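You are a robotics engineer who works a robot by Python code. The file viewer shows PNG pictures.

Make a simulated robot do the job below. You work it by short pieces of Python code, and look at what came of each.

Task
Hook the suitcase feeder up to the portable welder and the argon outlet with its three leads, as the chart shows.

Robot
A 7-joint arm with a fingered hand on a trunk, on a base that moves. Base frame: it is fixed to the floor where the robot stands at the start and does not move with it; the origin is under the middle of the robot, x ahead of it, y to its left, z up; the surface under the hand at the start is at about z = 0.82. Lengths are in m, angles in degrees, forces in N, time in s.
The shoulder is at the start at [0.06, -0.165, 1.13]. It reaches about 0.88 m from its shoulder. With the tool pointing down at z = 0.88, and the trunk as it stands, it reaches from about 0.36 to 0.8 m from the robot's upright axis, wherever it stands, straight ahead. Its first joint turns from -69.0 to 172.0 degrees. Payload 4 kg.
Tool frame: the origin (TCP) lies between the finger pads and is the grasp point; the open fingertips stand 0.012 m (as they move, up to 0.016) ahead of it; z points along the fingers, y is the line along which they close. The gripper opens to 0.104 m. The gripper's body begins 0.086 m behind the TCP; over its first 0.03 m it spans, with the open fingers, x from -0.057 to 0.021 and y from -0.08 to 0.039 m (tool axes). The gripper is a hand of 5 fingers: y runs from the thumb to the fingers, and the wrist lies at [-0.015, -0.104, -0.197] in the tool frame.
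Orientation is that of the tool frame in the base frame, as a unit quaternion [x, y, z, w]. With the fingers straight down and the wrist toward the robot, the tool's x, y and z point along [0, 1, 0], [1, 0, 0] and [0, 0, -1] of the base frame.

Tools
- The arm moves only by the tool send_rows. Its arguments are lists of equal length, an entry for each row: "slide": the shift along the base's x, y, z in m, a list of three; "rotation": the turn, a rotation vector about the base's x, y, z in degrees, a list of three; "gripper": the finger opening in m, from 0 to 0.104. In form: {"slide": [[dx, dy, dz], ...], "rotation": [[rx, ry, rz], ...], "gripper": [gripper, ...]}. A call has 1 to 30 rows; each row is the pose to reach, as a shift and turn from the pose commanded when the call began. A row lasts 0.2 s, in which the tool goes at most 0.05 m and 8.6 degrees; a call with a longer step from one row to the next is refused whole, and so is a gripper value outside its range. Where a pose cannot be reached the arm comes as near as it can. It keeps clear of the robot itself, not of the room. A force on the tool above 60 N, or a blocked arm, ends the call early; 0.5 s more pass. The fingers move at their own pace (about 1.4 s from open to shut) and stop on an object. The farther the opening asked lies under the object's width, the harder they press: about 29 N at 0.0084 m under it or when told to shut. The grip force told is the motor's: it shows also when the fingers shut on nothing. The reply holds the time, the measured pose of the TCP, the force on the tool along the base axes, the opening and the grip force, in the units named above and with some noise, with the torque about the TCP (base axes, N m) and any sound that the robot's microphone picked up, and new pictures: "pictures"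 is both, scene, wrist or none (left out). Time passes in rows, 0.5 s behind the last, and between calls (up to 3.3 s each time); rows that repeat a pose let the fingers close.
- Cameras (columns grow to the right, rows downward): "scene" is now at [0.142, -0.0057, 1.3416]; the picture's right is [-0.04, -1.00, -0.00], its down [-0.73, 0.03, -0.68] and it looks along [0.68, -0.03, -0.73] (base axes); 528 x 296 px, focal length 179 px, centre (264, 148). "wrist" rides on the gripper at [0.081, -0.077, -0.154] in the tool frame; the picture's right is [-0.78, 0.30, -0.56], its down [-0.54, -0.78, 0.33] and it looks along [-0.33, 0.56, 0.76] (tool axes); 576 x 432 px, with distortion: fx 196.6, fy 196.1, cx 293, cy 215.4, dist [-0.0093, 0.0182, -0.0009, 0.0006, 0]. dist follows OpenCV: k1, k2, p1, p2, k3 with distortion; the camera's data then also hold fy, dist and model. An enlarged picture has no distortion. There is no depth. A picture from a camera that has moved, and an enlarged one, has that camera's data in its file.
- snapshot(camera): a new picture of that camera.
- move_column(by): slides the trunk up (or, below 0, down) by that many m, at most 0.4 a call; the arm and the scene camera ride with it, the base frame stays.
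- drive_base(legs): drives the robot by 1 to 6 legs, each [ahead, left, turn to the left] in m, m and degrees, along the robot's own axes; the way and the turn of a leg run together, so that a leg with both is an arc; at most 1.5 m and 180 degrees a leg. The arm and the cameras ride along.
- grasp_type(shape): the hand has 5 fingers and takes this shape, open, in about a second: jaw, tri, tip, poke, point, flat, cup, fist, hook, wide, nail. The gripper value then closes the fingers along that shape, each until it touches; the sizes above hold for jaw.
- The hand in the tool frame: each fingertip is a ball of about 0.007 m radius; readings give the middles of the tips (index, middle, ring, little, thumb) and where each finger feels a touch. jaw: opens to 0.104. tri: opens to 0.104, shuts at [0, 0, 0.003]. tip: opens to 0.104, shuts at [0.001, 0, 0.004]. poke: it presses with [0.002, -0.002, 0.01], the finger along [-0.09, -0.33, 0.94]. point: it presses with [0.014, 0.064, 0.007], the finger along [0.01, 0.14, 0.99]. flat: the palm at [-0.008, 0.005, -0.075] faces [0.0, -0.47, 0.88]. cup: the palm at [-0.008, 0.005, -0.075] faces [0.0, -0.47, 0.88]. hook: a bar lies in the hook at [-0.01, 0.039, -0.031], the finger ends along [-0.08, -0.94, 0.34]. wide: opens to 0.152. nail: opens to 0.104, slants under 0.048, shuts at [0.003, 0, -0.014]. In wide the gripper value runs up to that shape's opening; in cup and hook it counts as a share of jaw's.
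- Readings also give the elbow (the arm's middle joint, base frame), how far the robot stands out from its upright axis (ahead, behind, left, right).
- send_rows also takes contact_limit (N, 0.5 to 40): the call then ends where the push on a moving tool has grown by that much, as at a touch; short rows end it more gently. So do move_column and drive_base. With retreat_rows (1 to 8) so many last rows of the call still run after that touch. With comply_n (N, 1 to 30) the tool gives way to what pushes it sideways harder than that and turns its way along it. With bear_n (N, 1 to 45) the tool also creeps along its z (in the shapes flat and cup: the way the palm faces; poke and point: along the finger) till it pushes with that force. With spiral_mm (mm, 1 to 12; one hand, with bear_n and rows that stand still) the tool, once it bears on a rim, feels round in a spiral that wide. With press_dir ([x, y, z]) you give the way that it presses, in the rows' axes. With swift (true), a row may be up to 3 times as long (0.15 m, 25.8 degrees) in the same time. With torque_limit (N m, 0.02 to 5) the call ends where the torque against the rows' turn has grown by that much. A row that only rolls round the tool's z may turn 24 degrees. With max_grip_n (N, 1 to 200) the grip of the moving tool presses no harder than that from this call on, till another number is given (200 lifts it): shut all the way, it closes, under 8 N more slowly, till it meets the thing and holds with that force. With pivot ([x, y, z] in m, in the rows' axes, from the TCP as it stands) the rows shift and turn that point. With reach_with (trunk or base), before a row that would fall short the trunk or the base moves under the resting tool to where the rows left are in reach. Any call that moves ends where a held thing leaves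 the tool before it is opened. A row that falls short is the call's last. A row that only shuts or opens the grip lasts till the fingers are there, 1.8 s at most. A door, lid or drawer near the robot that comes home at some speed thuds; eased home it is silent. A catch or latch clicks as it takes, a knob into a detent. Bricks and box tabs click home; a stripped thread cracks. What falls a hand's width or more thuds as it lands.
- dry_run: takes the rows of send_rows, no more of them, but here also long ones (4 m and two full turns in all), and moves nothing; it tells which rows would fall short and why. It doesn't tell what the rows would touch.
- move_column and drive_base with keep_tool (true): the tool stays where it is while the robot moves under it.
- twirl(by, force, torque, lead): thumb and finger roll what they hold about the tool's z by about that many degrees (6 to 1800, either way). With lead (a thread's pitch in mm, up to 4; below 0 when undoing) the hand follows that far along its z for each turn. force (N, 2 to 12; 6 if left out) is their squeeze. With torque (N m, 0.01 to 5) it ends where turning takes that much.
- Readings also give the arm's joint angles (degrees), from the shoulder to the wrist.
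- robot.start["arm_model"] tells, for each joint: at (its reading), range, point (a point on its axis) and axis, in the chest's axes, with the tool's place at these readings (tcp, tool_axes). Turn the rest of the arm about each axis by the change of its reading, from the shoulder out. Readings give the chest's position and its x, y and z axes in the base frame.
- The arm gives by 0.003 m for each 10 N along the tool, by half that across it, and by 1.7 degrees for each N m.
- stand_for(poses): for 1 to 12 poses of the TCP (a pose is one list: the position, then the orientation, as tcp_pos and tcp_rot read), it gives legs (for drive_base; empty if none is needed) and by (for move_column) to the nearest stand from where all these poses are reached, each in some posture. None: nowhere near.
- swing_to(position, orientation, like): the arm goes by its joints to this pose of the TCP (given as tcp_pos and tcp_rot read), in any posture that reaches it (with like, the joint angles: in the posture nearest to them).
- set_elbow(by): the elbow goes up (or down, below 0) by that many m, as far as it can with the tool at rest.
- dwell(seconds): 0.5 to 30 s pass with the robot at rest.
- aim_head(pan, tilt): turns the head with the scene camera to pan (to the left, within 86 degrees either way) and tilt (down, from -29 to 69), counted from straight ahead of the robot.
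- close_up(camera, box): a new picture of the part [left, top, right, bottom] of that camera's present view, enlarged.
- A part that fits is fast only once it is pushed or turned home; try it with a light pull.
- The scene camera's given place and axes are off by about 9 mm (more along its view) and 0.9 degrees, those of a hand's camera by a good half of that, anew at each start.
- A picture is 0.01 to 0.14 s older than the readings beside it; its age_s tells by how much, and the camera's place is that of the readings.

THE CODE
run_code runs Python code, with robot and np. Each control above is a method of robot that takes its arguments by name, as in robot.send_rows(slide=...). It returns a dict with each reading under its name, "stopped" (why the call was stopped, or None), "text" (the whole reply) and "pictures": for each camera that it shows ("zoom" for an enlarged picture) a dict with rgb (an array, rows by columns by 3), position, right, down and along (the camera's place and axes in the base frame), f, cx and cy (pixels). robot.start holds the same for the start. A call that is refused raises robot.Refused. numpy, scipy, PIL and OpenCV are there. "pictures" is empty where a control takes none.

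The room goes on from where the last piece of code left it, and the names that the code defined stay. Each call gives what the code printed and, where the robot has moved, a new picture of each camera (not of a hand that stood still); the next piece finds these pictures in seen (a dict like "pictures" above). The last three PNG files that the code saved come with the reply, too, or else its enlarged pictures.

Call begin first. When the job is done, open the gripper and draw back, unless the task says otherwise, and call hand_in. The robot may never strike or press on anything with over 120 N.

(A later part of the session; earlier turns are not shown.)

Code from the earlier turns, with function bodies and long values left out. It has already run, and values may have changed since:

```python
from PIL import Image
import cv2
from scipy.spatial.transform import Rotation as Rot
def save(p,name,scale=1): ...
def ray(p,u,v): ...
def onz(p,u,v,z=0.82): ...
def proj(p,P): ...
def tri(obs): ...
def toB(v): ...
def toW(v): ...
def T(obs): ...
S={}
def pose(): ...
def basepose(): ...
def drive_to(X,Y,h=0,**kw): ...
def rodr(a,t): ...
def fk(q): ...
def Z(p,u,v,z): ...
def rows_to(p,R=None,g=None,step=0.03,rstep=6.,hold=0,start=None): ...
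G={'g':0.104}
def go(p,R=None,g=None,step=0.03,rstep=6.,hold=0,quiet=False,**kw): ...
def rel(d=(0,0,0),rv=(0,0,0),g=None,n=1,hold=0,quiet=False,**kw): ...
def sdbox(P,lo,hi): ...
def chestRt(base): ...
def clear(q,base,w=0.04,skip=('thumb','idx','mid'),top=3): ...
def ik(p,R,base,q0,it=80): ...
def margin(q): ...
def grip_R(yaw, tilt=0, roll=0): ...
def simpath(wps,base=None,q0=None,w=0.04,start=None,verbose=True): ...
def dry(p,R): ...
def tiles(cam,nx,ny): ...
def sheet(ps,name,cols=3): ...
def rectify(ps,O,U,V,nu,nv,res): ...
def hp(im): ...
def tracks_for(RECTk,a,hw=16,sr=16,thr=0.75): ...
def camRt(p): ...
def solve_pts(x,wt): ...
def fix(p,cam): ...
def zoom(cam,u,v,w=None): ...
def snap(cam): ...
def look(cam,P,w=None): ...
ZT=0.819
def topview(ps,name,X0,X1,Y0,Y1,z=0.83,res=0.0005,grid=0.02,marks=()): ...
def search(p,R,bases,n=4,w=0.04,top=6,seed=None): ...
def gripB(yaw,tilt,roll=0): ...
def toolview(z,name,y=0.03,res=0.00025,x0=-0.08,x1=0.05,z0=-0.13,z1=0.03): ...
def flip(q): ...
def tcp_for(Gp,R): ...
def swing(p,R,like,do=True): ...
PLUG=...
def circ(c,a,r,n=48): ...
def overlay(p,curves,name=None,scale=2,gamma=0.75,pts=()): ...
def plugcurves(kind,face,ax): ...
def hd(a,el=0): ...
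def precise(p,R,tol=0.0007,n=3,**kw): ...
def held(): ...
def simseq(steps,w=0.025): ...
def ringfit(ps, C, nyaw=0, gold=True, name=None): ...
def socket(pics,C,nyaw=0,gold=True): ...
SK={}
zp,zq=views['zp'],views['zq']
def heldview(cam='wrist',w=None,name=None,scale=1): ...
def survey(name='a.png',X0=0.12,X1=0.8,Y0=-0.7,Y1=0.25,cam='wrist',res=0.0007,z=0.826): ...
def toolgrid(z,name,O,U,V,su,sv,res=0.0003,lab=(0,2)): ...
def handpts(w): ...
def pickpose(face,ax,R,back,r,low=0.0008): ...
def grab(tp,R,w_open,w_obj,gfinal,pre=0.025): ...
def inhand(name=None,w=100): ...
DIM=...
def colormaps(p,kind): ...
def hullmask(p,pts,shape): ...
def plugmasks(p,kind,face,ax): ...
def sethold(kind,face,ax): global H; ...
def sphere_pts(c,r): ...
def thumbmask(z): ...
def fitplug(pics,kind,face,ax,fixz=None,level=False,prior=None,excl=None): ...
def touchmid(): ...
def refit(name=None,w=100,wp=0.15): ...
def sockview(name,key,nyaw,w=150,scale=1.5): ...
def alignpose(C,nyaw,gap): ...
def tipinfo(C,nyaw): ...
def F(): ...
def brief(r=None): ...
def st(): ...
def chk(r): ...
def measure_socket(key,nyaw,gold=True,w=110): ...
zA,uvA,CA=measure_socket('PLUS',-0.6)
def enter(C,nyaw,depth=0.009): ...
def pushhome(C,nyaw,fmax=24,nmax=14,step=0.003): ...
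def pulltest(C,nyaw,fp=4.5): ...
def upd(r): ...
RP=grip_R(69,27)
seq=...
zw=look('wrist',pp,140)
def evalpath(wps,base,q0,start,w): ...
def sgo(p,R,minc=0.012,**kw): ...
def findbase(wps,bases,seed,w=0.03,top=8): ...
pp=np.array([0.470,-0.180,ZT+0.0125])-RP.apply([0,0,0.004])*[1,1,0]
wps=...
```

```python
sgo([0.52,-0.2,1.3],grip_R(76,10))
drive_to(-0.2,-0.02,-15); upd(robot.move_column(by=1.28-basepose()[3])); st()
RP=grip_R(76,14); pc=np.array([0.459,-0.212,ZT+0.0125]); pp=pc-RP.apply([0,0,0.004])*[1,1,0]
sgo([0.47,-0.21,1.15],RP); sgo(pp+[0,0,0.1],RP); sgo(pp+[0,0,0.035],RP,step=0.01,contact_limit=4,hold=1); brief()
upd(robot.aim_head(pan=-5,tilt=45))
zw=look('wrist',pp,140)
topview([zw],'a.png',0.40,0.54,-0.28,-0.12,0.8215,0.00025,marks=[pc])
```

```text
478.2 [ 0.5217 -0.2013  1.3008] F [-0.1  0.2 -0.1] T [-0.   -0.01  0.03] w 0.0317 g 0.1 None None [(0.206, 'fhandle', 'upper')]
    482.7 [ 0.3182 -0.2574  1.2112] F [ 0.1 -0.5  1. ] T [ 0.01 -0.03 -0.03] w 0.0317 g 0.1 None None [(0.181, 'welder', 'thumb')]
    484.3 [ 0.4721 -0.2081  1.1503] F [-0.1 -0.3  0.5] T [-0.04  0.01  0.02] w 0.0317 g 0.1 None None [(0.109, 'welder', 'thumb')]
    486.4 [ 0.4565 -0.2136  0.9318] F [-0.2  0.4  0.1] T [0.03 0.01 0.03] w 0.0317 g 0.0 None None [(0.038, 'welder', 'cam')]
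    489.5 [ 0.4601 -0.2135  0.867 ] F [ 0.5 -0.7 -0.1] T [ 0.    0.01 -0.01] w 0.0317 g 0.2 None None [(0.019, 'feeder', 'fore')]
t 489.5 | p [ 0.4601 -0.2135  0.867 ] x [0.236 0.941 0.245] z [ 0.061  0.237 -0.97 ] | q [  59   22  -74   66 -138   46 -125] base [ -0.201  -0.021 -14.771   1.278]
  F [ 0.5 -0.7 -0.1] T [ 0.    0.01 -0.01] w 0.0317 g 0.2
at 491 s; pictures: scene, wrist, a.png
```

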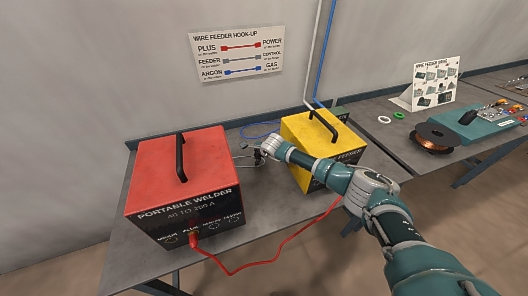

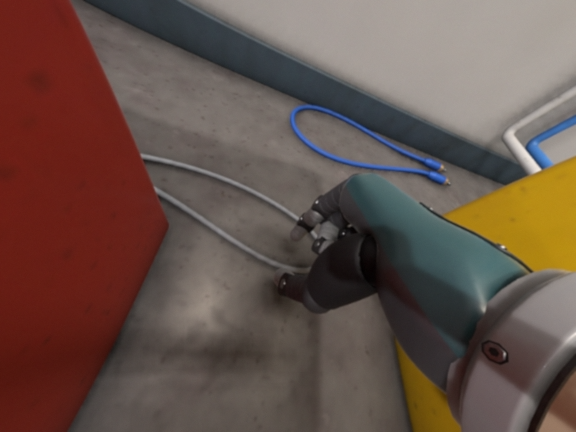

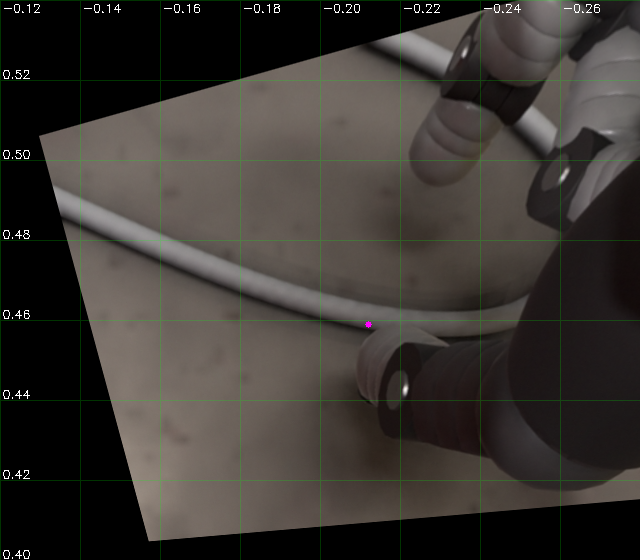

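```python
upd(robot.set_elbow(by=0.09)); brief(); st()
pp=pp+[0.002,0,0]
sgo(pp+[0,0,0.004],RP,step=0.006,contact_limit=3,hold=1)
rel(g=0.016,hold=1,quiet=True)
rel([0,0,-0.005],n=5,contact_limit=2); st()
rel(g=0.0,hold=4); print(S['fingertips']); a=inhand()
rel([0,0,0.02],n=3,hold=1); b=inhand(); sheet([a,b],'a.png',2)
```

```text
t 492.0 | p [ 0.4603 -0.2134  0.8669] x [0.24  0.94  0.243] z [ 0.06   0.236 -0.97 ] | q [  78   22 -111   66 -125   31 -104] base [ -0.202  -0.02  -14.771   1.28 ]
  F [ 0.  -0.4  0.3] T [-0.01  0.   -0.01] w 0.0317 g 0.1
    492.0 [ 0.4603 -0.2134  0.8669] F [ 0.  -0.4  0.3] T [-0.01  0.   -0.01] w 0.0317 g 0.1 None None [(0.031, 'welder', 'cam')]
    493.6 [ 0.4598 -0.2137  0.8344] F [-0.3  0.1  0.1] T [-0.01 -0.04  0.01] w 0.0317 g 0.2 None None [(0.025, 'feeder', 'fore')]
t 496.5 | p [ 0.4572 -0.2145  0.8319] x [0.23  0.942 0.243] z [ 0.056  0.237 -0.97 ] | q [  74   20 -111   61 -126   28 -105] base [ -0.202  -0.02  -14.771   1.28 ]
  F [-0.1 -0.3  1. ] T [-0.01  0.   -0.01] w 0.0135 g 0.1
  >> stopped in row 4: the force on the tool changed by as much as was asked; the commanded pose now lies on the row's line, as far along as the tool got
    496.5 [ 0.4572 -0.2145  0.8319] F [-0.1 -0.3  1. ] T [-0.01  0.   -0.01] w 0.0135 g 0.1 None stopped in row 4: the force on the tool changed by as much as was asked; the commanded pose now lies on the row's line, as far along as the tool got [(0.024, 'feeder', 'fore')]
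t 498.6 | p [ 0.4571 -0.2143  0.8318] x [0.23  0.942 0.243] z [ 0.056  0.237 -0.97 ] | q [  74   20 -111   61 -126   28 -105] base [ -0.202  -0.02  -14.771   1.28 ]
  F [-0.3  0.1  0.8] T [-0.01  0.03  0.02] w 0.0 g 29.2
[[0.0043, -0.0143, -0.0035], [-0.0085, -0.0004, -0.0525], [-0.0254, -0.0073, -0.0634], [-0.0362, -0.0075, -0.0694], [-0.0083, 0.0081, -0.0015]]
t 501.2 | p [ 0.4571 -0.2129  0.8516] x [0.23  0.942 0.243] z [ 0.056  0.237 -0.97 ] | q [  76   21 -111   64 -126   30 -105] base [ -0.202  -0.02  -14.771   1.28 ]
  F [ 0.5 -0.7  0.2] T [-0.01 -0.01  0.02] w 0.0 g 29.0
at 501 s; pictures: scene, wrist, a.png
```

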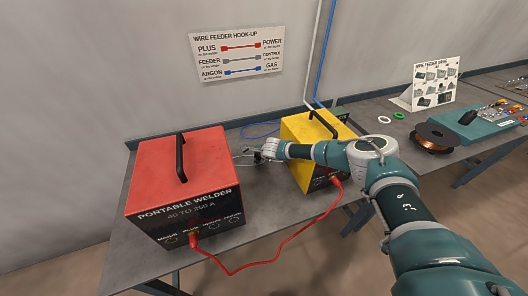

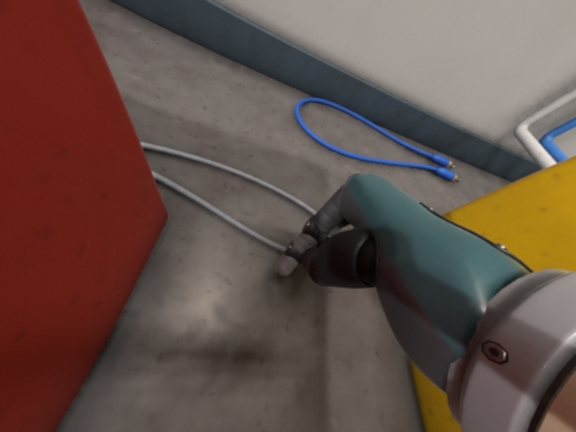

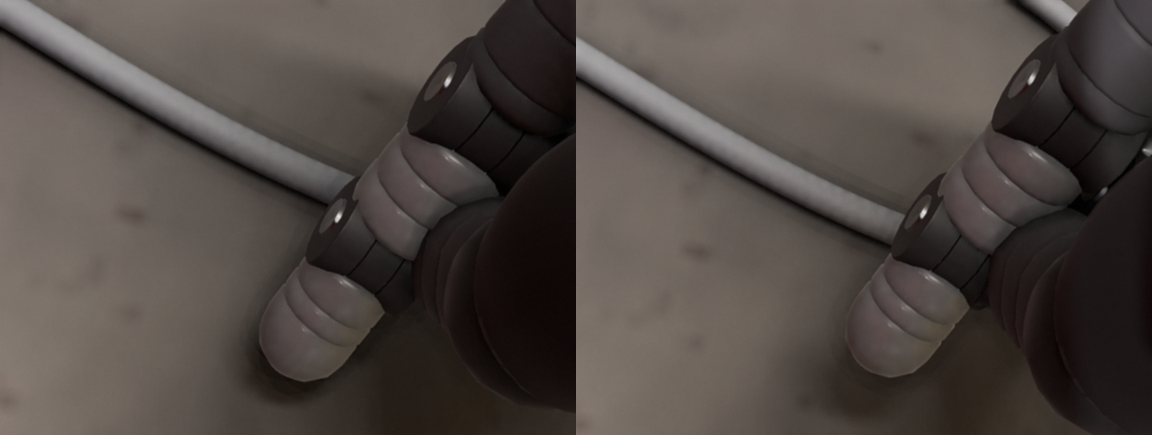

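```python
rel(g=0.025,hold=3,quiet=True); print(S['fingertips'])
zw=look('wrist',pc,140); a=topview([zw],None,0.42,0.52,-0.26,-0.14,0.8215,0.00025,marks=[pc,pose()[0]+pose()[1].apply([0,0,0.004])])
precise(pp+[0,0,0.006],RP,g=0.014)
for i in range(6):
    rel([0,0,-0.0015],n=1,hold=2,quiet=True); st()
    if F()[2]>2.5: break
b=inhand()
rel(g=0.001,hold=5,max_grip_n=10); print(S['fingertips']); c=inhand()
rel([0,0,0.02],n=3,hold=1); d=inhand(); sheet([b,c,d],'a.png',3); Image.fromarray(a).save('b.png')
```

```text
[[-0.0002, 0.0187, 0.0039], [-0.0089, -0.0026, -0.0468], [-0.0249, -0.0074, -0.055], [-0.036, -0.0082, -0.0624], [0.0004, -0.0202, 0.0025]]
t 505.2 | p [ 0.46   -0.2129  0.8357] x [0.236 0.941 0.241] z [ 0.059  0.233 -0.971] | q [  75   20 -111   61 -127   28 -104] base [ -0.202  -0.02  -14.771   1.28 ]
  F [-0.6 -0.3  0.1] T [ 0.03 -0.01 -0.01] w 0.0153 g 0.1
    505.9 [ 0.4606 -0.213   0.8357] F [-0.3 -0.2  0.7] T [0.01 0.03 0.01] w 0.0153 g 0.1 None None [(0.026, 'feeder', 'fore')]
    506.9 [ 0.4606 -0.2136  0.8352] F [ 0.7 -0.   3.3] T [-0.03 -0.04  0.  ] w 0.0136 g 0.0 None None [(0.025, 'feeder', 'fore')]
t 509.0 | p [ 0.4599 -0.213   0.8339] x [0.236 0.941 0.243] z [ 0.062  0.235 -0.97 ] | q [  74   19 -111   60 -127   28 -105] base [ -0.201  -0.02  -14.771   1.28 ]
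  F [ 1.  -0.8  4. ] T [ 0.   -0.02  0.01] w 0.0 g 10.0
[[0.0016, 0.0015, 0.0043], [-0.009, -0.0039, -0.0529], [-0.0247, -0.0066, -0.0614], [-0.0364, -0.0085, -0.0656], [-0.0012, -0.0068, 0.0031]]
t 510.9 | p [ 0.4611 -0.2143  0.8553] x [0.236 0.941 0.241] z [ 0.059  0.233 -0.971] | q [  76   21 -111   64 -126   30 -105] base [ -0.202  -0.021 -14.771   1.279]
  F [ 0.2  0.  -0.4] T [-0.01  0.02  0.01] w 0.0 g 9.7
at 512 s; pictures: scene, wrist, a.png, b.png
```

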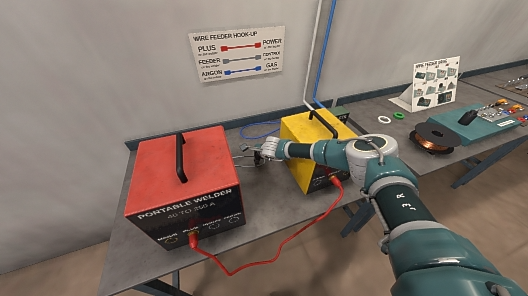

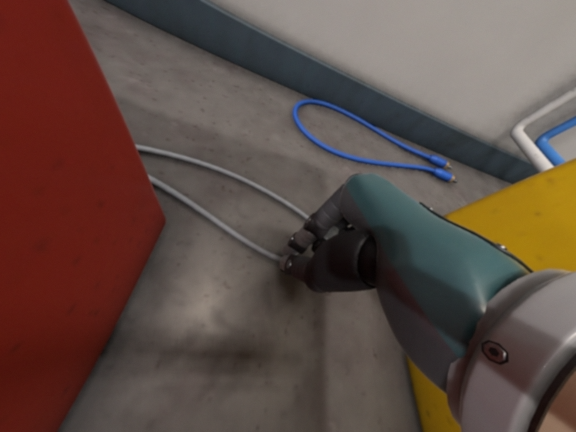

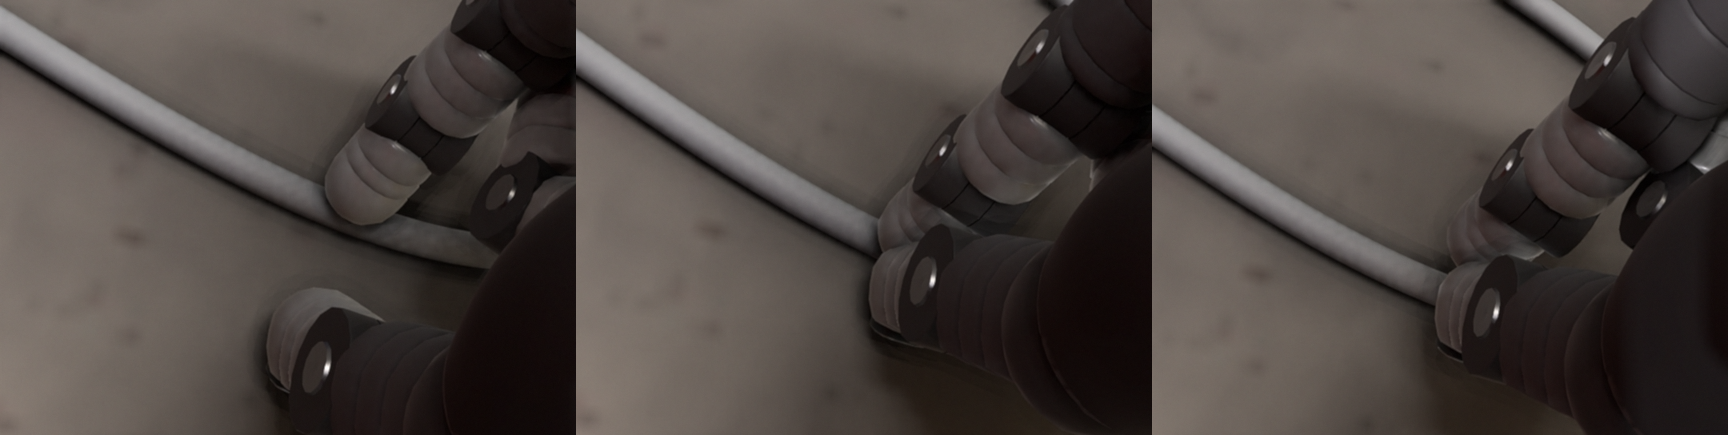

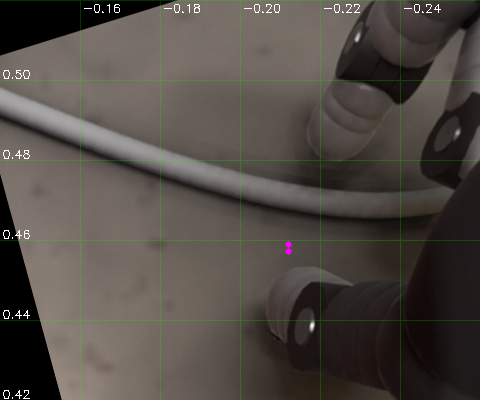

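```python
rel(g=0.028,hold=3,quiet=True)
zw=look('wrist',pc,140)
def ropeacross(z,c,across,zr,half=0.025,col='grey'):
    s=np.linspace(-half,half,201); P=np.array([c[0],c[1],zr])+np.outer(s,across); uv=proj(z,toW(P)).astype(np.float32)
    v=cv2.remap(np.asarray(z['rgb']).astype(np.float32),uv[None,:,0],uv[None,:,1],cv2.INTER_LINEAR)[0]
    g=v[:,2] if col=='grey' else v[:,2]-v[:,0]; g=np.convolve(g-np.median(g),np.ones(17)/17,'same'); return P[g.argmax()]
c1=ropeacross(zw,[0.47,-0.19],hd(-12),0.8215); c0=ropeacross(zw,[0.475,-0.17],hd(-12),0.8215); print(c0,c1)
topview([zw],'a.png',0.42,0.52,-0.26,-0.14,0.8215,0.0002,marks=[c0,c1]);
```

```text
[ 0.4779 -0.1706  0.8215] [ 0.4705 -0.1901  0.8215]
at 516 s; pictures: scene, wrist, a.png
```

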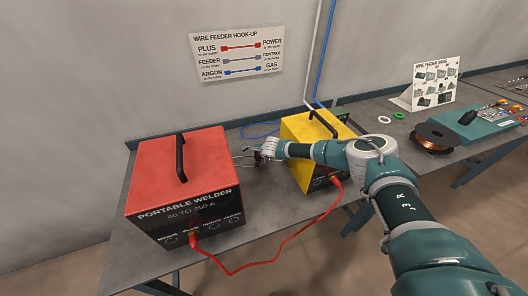

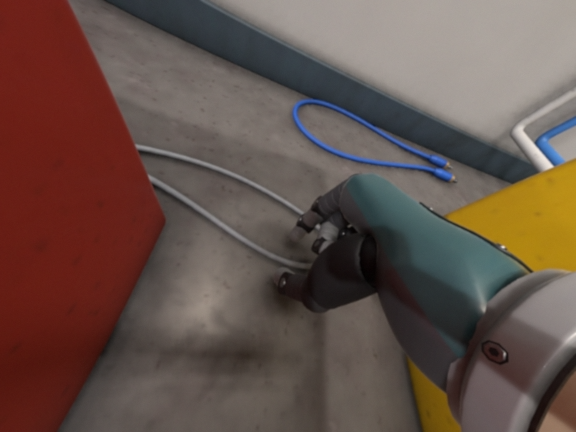

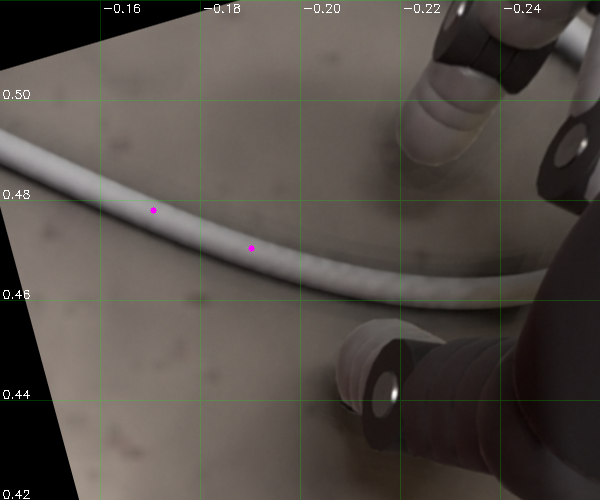

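```python
pc=np.array([0.463,-0.212,ZT+0.0125]); pp=pc-RP.apply([0,0,0.004])*[1,1,0]+0.001*RP.apply([0,1,0])
precise(pp+[0,0,0.006],RP,g=0.022)
for i in range(7):
    rel([0,0,-0.0015],n=1,hold=2,quiet=True); st()
    if F()[2]>4: break
b=inhand()
rel(g=0.008,hold=2,quiet=True); st(); b2=inhand()
rel(g=0.002,hold=5,max_grip_n=15); print(S['fingertips']); c=inhand()
rel([0,0,0.02],n=4,hold=1); d=inhand(); sheet([b,b2,c,d],'a.png',2)
```

```text
t 518.1 | p [ 0.4624 -0.2131  0.8387] x [0.232 0.941 0.244] z [ 0.066  0.235 -0.97 ] | q [  74   20 -111   61 -127   28 -104] base [ -0.202  -0.021 -14.771   1.279]
  F [-0.2  0.3  0.7] T [0.03 0.02 0.  ] w 0.0228 g 0.0
    518.7 [ 0.4631 -0.2129  0.8358] F [ 0.1 -0.2 -0.3] T [-0.01 -0.01 -0.04] w 0.0228 g 0.1 None None [(0.025, 'feeder', 'fore')]
    519.4 [ 0.4629 -0.2139  0.8353] F [-0.2 -0.   0.1] T [-0.02  0.01  0.01] w 0.0228 g 0.1 None None [(0.024, 'feeder', 'fore')]
    520.1 [ 0.463  -0.2136  0.8329] F [-0.2  0.5 -0.4] T [-0.01  0.01  0.01] w 0.0228 g 0.1 None None [(0.023, 'feeder', 'fore')]
    521.0 [ 0.462  -0.2134  0.8325] F [0.2 0.1 0.2] T [ 0.02 -0.01  0.02] w 0.0229 g 0.0 [None, None, None, None, [-0.0059, -0.0199, 0.0112]] None [(0.023, 'feeder', 'fore')]
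    522.0 [ 0.4623 -0.2134  0.8327] F [-0.3 -1.   2.9] T [-0.02  0.14 -0.01] w 0.0224 g 0.1 [None, None, None, None, [-0.0055, -0.0216, 0.012]] None [(0.024, 'feeder', 'fore')]
    522.7 [ 0.4636 -0.2138  0.8329] F [-0.  -0.7  5.6] T [-0.01  0.11  0.04] w 0.0219 g 0.0 [None, None, None, None, [-0.0055, -0.0211, 0.012]] None [(0.024, 'feeder', 'fore')]
    524.6 [ 0.4634 -0.2147  0.832 ] F [-0.9 -0.1  4.6] T [-0.06  0.07  0.01] w 0.0088 g 2.8 [None, None, None, None, [-0.0054, -0.0082, 0.0104]] None [(0.024, 'feeder', 'fore')]
t 526.2 | p [ 0.4632 -0.2147  0.832 ] x [0.232 0.941 0.244] z [ 0.066  0.235 -0.97 ] | q [  74   19 -111   59 -127   28 -105] base [ -0.201  -0.019 -14.771   1.279]
  F [-0.8  0.   3.5] T [-0.02 -0.01 -0.04] w 0.006 g 14.8
  >> touch: [[-0.0041, 0.0085, 0.0096], -, -, -, [-0.005, -0.0072, 0.0099]]
[[0.0006, 0.0073, 0.0034], [-0.0084, -0.0015, -0.0573], [-0.0254, -0.0046, -0.065], [-0.0365, -0.0057, -0.0693], [0.001, -0.0057, 0.0024]]
t 527.6 | p [ 0.4611 -0.2115  0.8489] x [0.232 0.941 0.244] z [ 0.066  0.235 -0.97 ] | q [  76   20 -111   62 -127   30 -104] base [ -0.201  -0.02  -14.771   1.279]
  F [ 0.1  0.1 -0.3] T [ 0.   -0.02  0.  ] w 0.005 g 6.9
at 528 s; pictures: scene, wrist, a.png
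```

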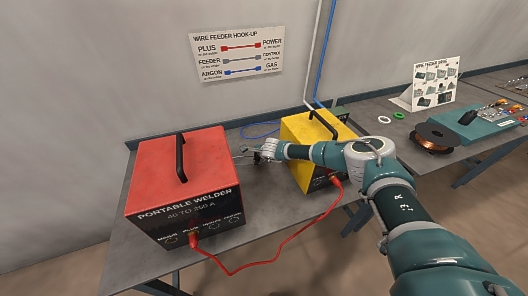

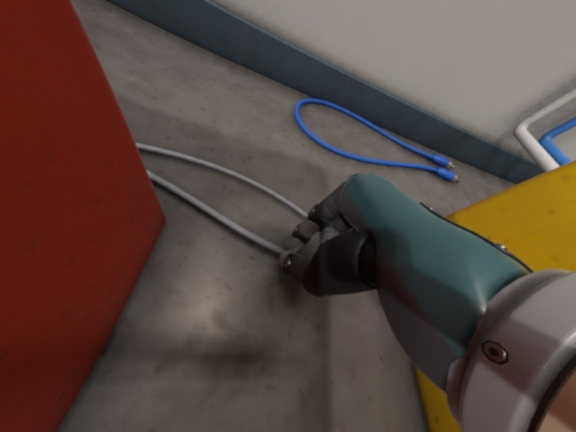

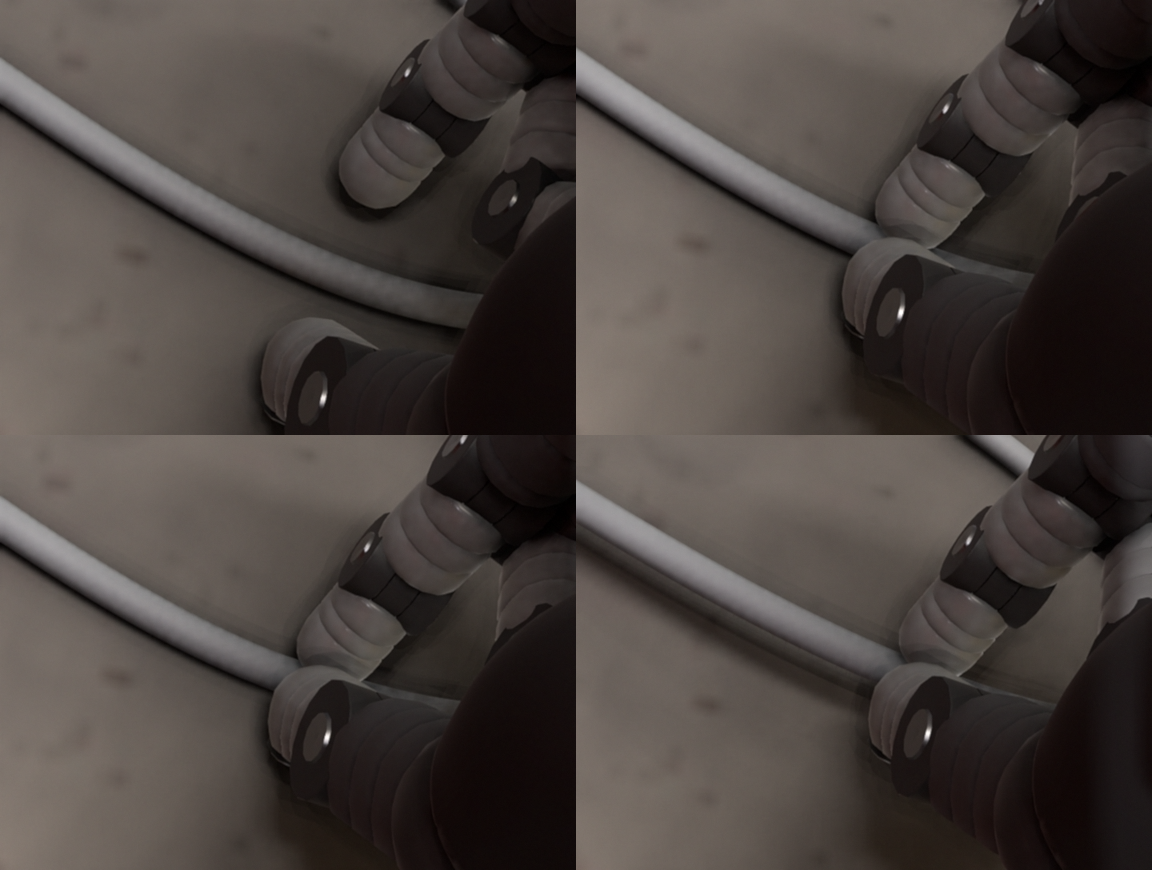

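```python
sgo([0.52,-0.235,0.90],grip_R(68,8),step=0.008,contact_limit=4)
sgo([0.545,-0.265,0.99],grip_R(60,5),step=0.008,contact_limit=4); a=snap('wrist')
sgo([0.545,-0.275,1.10],grip_R(60,5),step=0.008,contact_limit=4); b=snap('wrist')
sheet([a,b],'b.png',2); save(look('scene',[0.53,-0.2,0.92],176),'a.png',2)
```

```text
531.9 [ 0.5195 -0.2358  0.9012] F [ 0.6  0.3 -0.6] T [-0.01 -0.01 -0.01] w 0.005 g 7.0 None None [(0.027, 'welder', 'cam')]
    536.2 [ 0.5479 -0.267   0.9878] F [ 0.1  0.4 -0.5] T [-0.    0.02  0.  ] w 0.005 g 7.2 None None [(0.035, 'feeder', 'little')]
    541.8 [ 0.5437 -0.2753  1.1006] F [ 0.5 -0.2 -0.7] T [0.01 0.02 0.06] w 0.005 g 7.2 None None [(0.091, 'feeder', 'mid')]
at 542 s; pictures: scene, wrist, b.png, a.png
```

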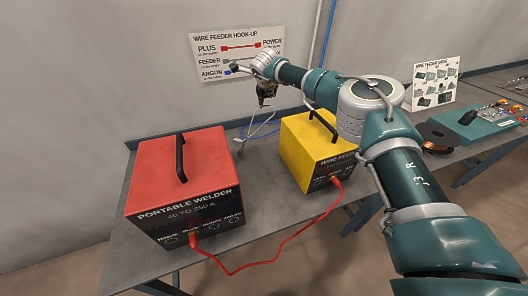

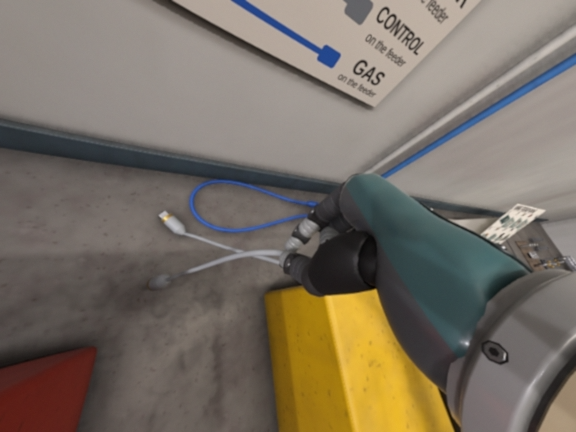

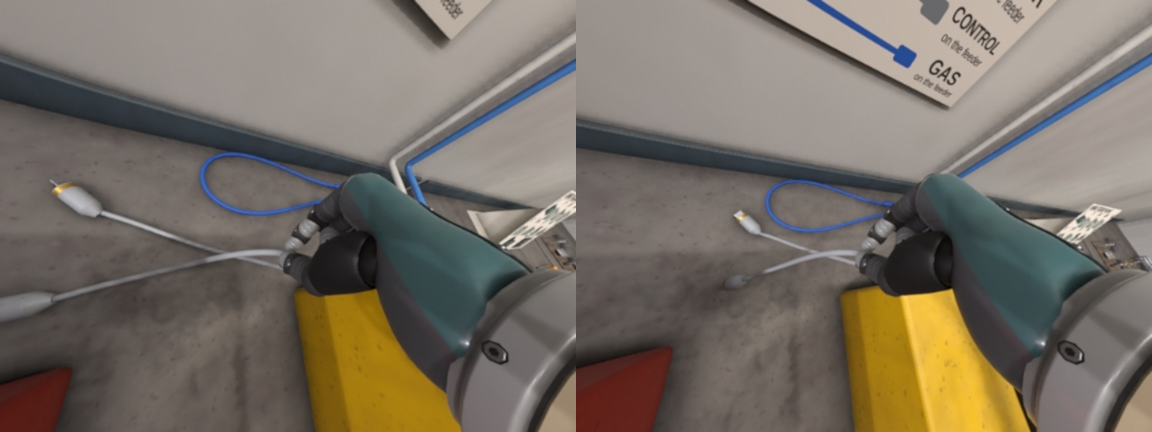

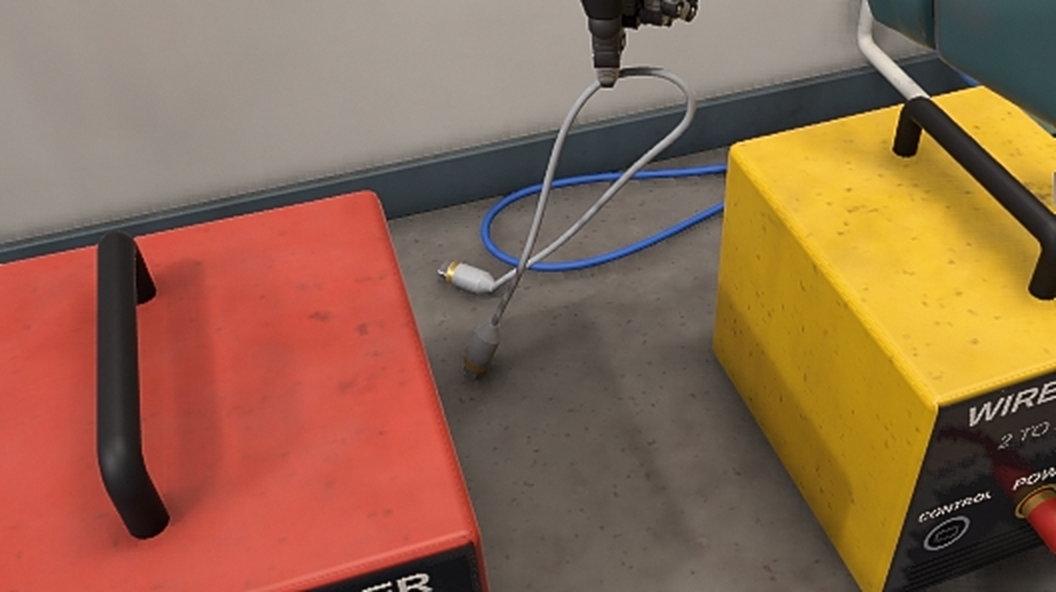

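```python
sgo([0.50,-0.33,1.12],grip_R(45,5),step=0.008,rstep=3,contact_limit=4)
sgo([0.43,-0.32,1.10],grip_R(30,5),step=0.008,rstep=3,contact_limit=4)
zs=look('scene',[0.5,-0.25,0.92],176); save(zs,'a.png',2); zw=look('wrist',[0.52,-0.22,0.85],240); save(zw,'b.png',1.5)
```

```text
545.7 [ 0.4998 -0.3297  1.1184] F [0.6 0.4 0.4] T [-0.04 -0.    0.01] w 0.005 g 6.9 None None [(0.075, 'feeder', 'mid')]
    549.1 [ 0.4288 -0.3215  1.1032] F [-0.4  0.1  0.3] T [0.   0.03 0.  ] w 0.005 g 7.4 None None [(0.062, 'feeder', 'mid')]
at 552 s; pictures: scene, wrist, a.png, b.png
```

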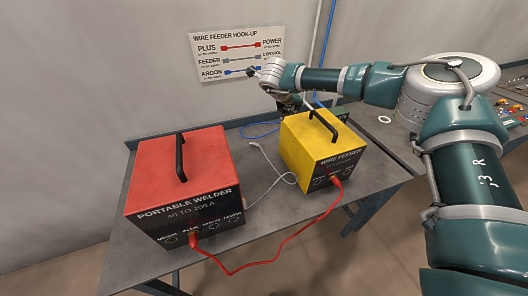

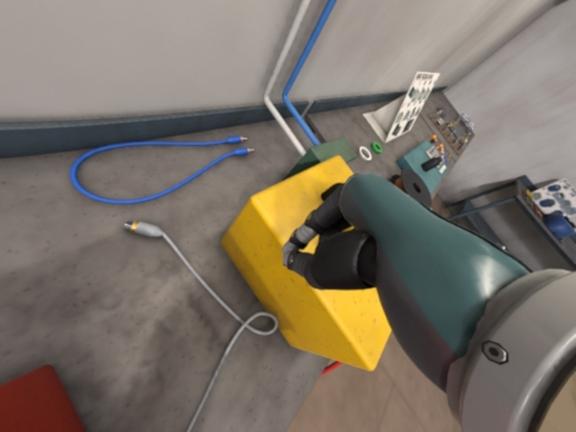

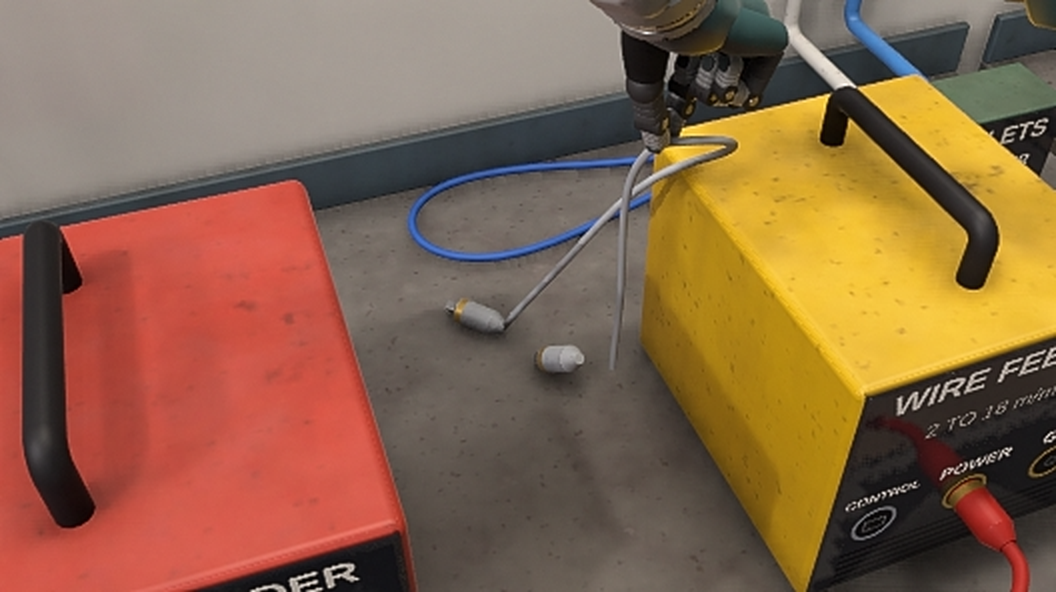

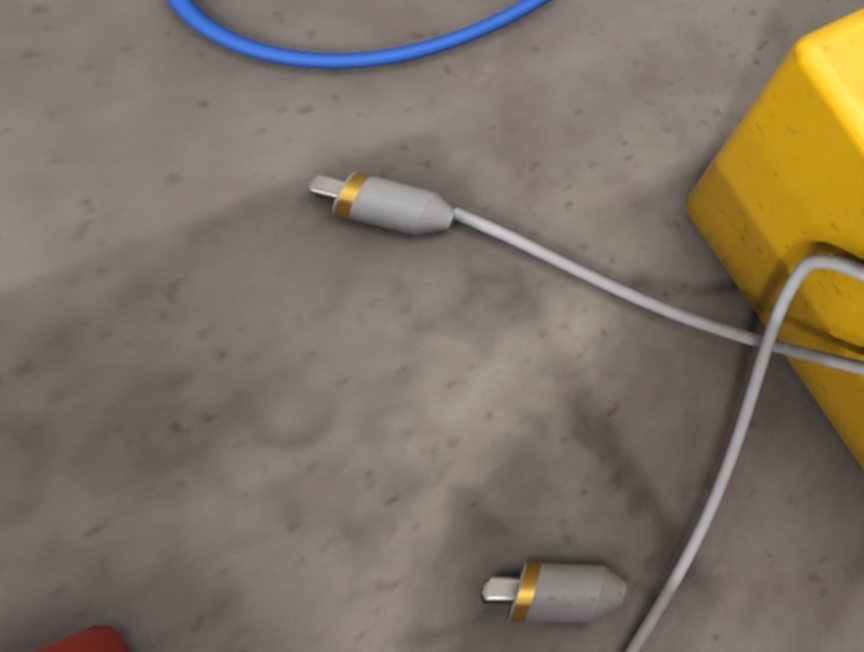

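```python
upd(robot.dwell(seconds=1)); brief()
zs=look('scene',[0.33,-0.2,0.83],150); save(zs,'a.png',2)
zs2=look('scene',[0.25,-0.13,0.83],88); save(zs2,'b.png',2)
```

```text
t 552.7 | p [ 0.429  -0.3217  1.103 ] x [0.864 0.496 0.088] z [ 0.077  0.042 -0.996] | q [ 106   26 -112   78 -111   79  -78] base [ -0.201  -0.02  -14.771   1.278]
  F [-0.3  0.  -0.2] T [-0.02  0.02  0.02] w 0.0001 g 15.1
at 553 s; pictures: scene, wrist, a.png, b.png
```

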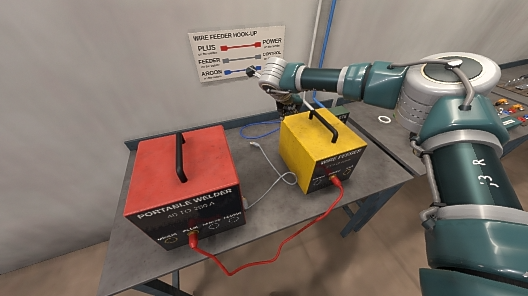

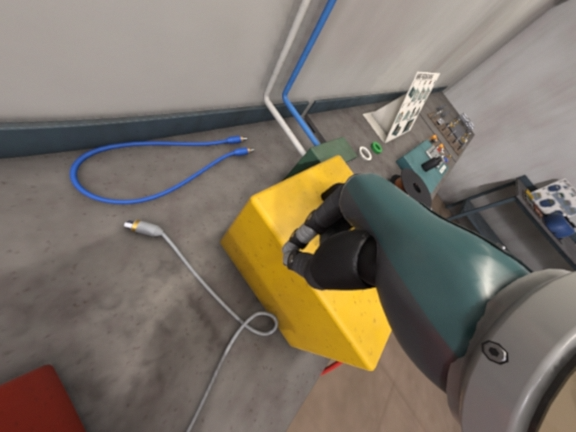

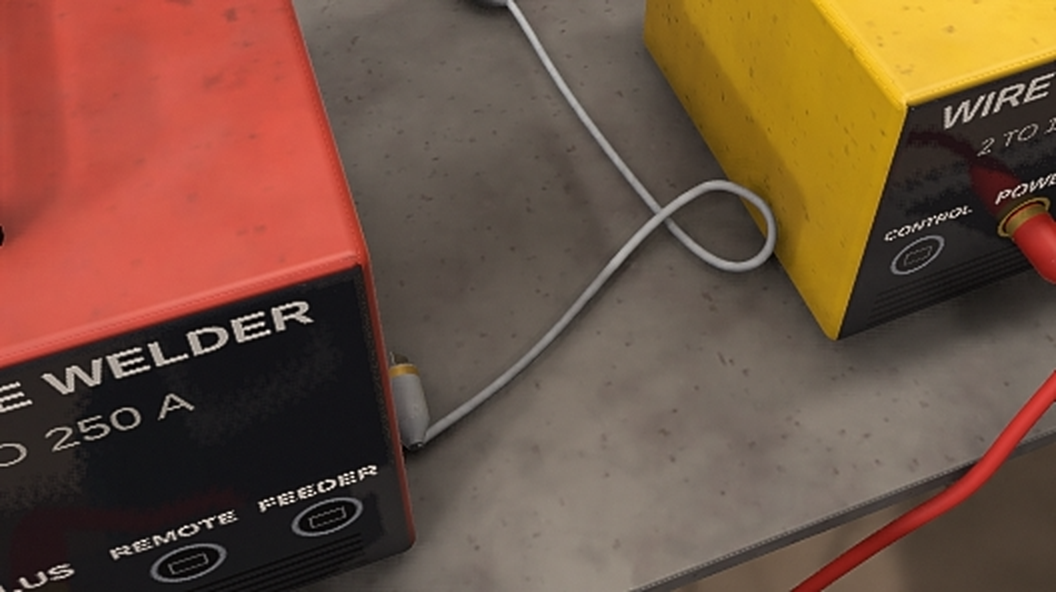

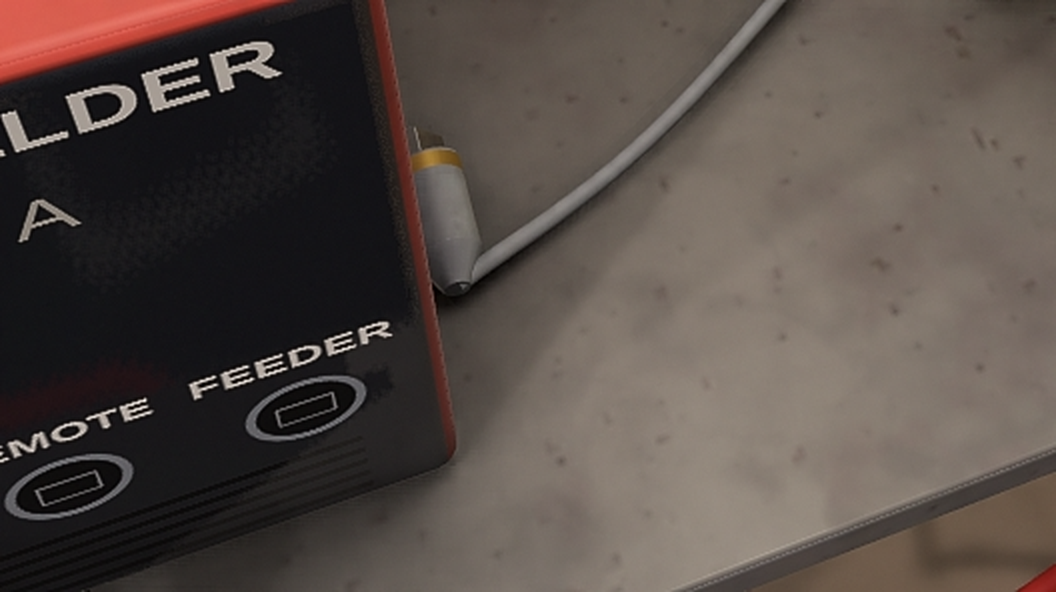

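```python
rel(g=0.04,hold=1,max_grip_n=200,quiet=True)
upd(robot.grasp_type(shape='tri')); G['g']=0.104
sgo([0.5,-0.24,1.12],grip_R(60,10),g=0.04)
tw=survey(X0=0.15,X1=0.7,Y0=-0.42,Y1=-0.05,res=0.0006)
zg1=look('wrist',[0.585,-0.215,0.83],96); save(zg1,'b.png',2)
zs1=look('scene',[0.585,-0.215,0.83],88); save(zs1,'c.png',2)
```

```text
556.9 [ 0.5018 -0.2385  1.1201] F [ 0.8  0.  -0.7] T [-0.05  0.02  0.05] w 0.0403 g 0.0 None None [(0.119, 'welder', 'thumb')]
at 557 s; pictures: scene, wrist, a.png, b.png, c.png
```

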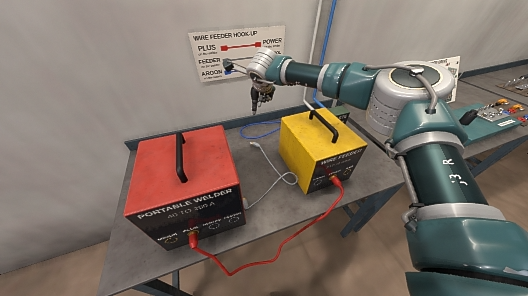

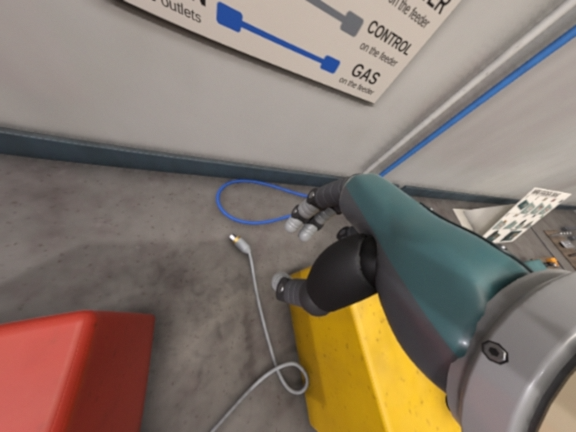

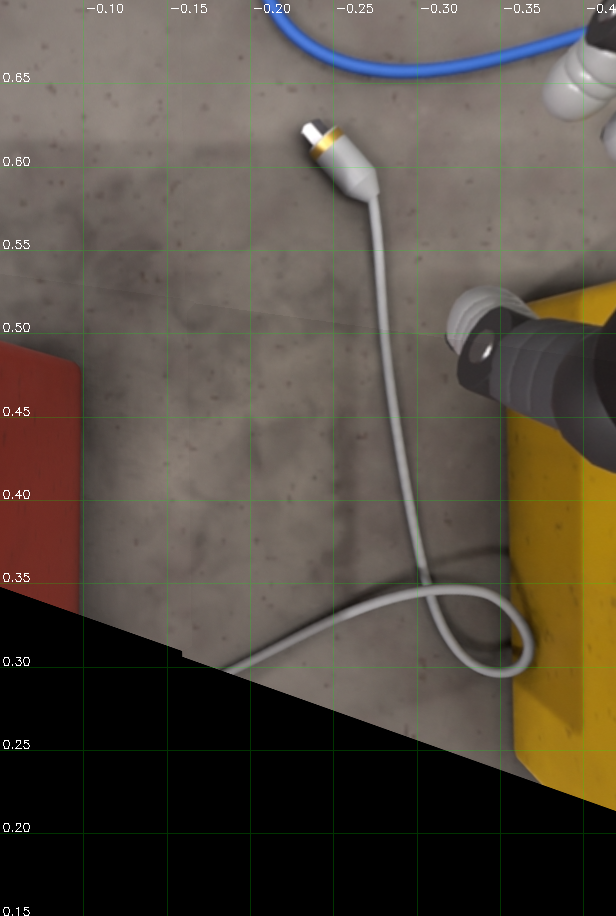

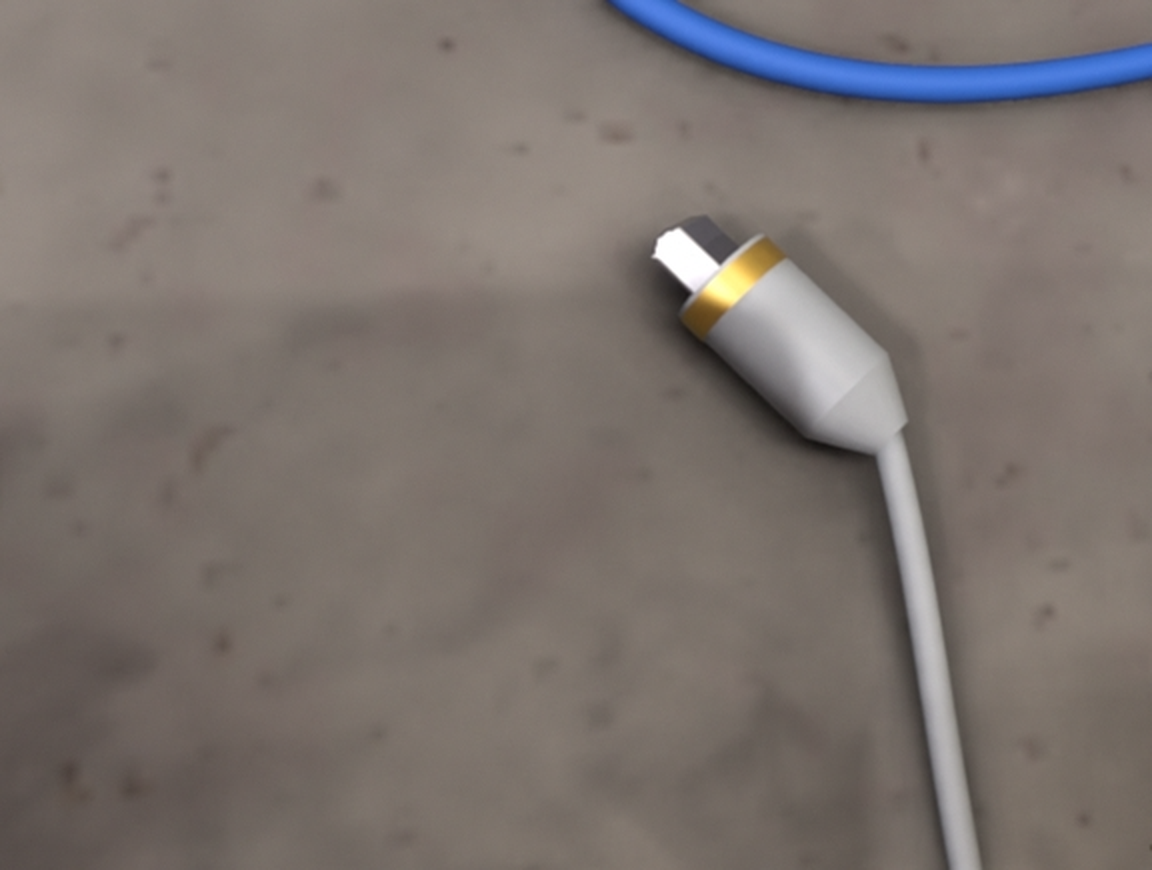

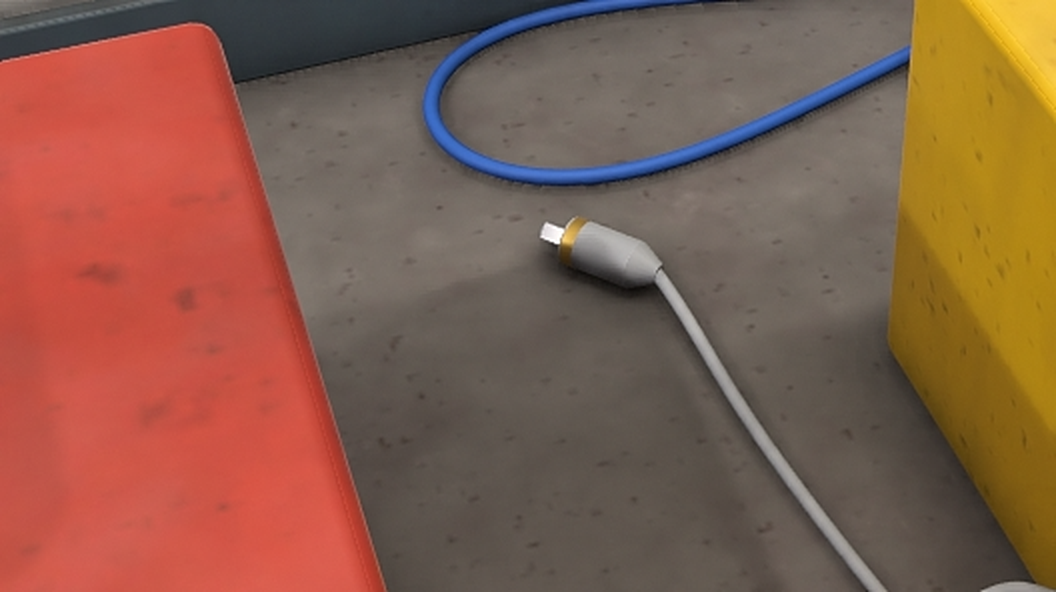

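```python
_,_,_,im=ringfit(zp,SK['CONTROL'],1.2,False); im2=ringfit(zA,SK['FEEDER']+[0,0.0015,-0.0015],-0.6,False)[3] if False else ringfit(zq,SK['FEEDER'],-0.6,False)[3]
a=cv2.resize((255*(np.hstack([im,im2])/255.)**.6).astype(np.uint8),None,fx=2,fy=2,interpolation=cv2.INTER_CUBIC); Image.fromarray(a).save('a.png')
def colormaps(p,kind):
    f=cv2.GaussianBlur(np.asarray(p['rgb']).astype(np.float32),(0,0),0.8)+4; r,g,b=f[...,0],f[...,1],f[...,2]
    sg=lambda x:1/(1+np.exp(-np.clip(x,-30,30)))
    gold=sg((g/b-1.45)/.06)*sg((1.75-r/g)/.06)
    body={'red':lambda:sg((r/g-1.7)/.08),'blue':lambda:sg((b/r-1.35)/.06),'grey':lambda:sg((b/r-.925)/.008)}[kind]()
    return body,gold
DIM['grey']=dict(R=.0108,Rg=.011,L=.032,Lc=.046,rc=.005,rp=.009,Lp=.013); BL=dict(a=.015,b=.008)
PLUG['grey']=[(0,.011),(-.007,.011),(-.032,.0108),(-.046,.005)]
def wdir(ax,phi):
    l=np.cross([0,0,1.],ax); l/=np.linalg.norm(l); u=np.cross(ax,l); return l*np.cos(np.radians(phi))+u*np.sin(np.radians(phi))
def bladecurves(face,ax,w):
    t=np.cross(ax,w); c=np.array([[1,1],[1,-1],[-1,-1],[-1,1],[1,1]]); r=lambda s,d:face+s*ax+np.outer(c[:,0],w)*(BL['a']/2-d)+np.outer(c[:,1],t)*(BL['b']/2-d)
    L=DIM['grey']['Lp']; A,B,C=r(0,0),r(L-.002,0),r(L,.0015)
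    return [A,B,C]+[np.array([A[i],B[i],C[i]]) for i in range(4)]
face,ax=fitplug([zg1,zs1],'grey',[0.614,-0.241,0.830],hd(44),fixz=0.830,level=True)
h=np.degrees(np.arctan2(ax[1],ax[0])); RN=grip_R(h,13,0); tp=pickpose(face,ax,RN,0.021,0.011,low=0.001)
wps=[(tp+[0,0,0.25],RN),(tp,RN),(tp+[0,0,0.2],RN)]
findbase(wps,[(X,Y,hh,z) for X in(-0.05,-0.12) for Y in(-0.12,-0.02) for hh in (-15,0) for z in (1.28,1.35)],[105,30,-120,80,-110,65,-60],top=6)
overlay(zg1,plugcurves('grey',face,ax)+bladecurves(face,ax,wdir(ax,48)),'b.png',2);
```

```text
fit face [ 0.6149 -0.2431  0.83  ] heading 41.1 elev 0.0 loss 8.94
tip heights [0.0124 0.0085 0.012 ]
24 (-0.12, -0.02, -15, 1.28) (0.034, 'bench', 'ring') [ 102.   13. -117.   59. -105.   59.  -86.] [  98.   12. -119.   58. -108.   56.  -83.]
20 (-0.05, -0.02, -15, 1.28) (0.034, 'bench', 'ring') [ 107.   23. -119.   82. -111.   63.  -73.] [ 103.   22. -121.   81. -116.   59.  -69.]
20 (-0.12, -0.02, 0, 1.28) (0.034, 'bench', 'ring') [ 107.   35. -122.   75. -110.   61.  -78.] [ 103.   34. -124.   74. -113.   57.  -74.]
20 (-0.12, -0.12, 0, 1.28) (0.034, 'bench', 'ring') [ 106.   24. -120.   74. -109.   67.  -70.] [ 102.   24. -122.   73. -113.   63.  -66.]
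20 (-0.12, -0.12, 0, 1.35) (0.034, 'bench', 'ring') [ 100.   23. -123.   72. -114.   62.  -65.] [  95.   21. -124.   69. -117.   59.  -62.]
20 (-0.12, -0.02, 0, 1.35) (0.034, 'bench', 'ring') [ 101.   34. -124.   73. -115.   56.  -73.] [  96.   32. -126.   70. -118.   52.  -69.]
at 557 s; pictures: a.png, b.png
```

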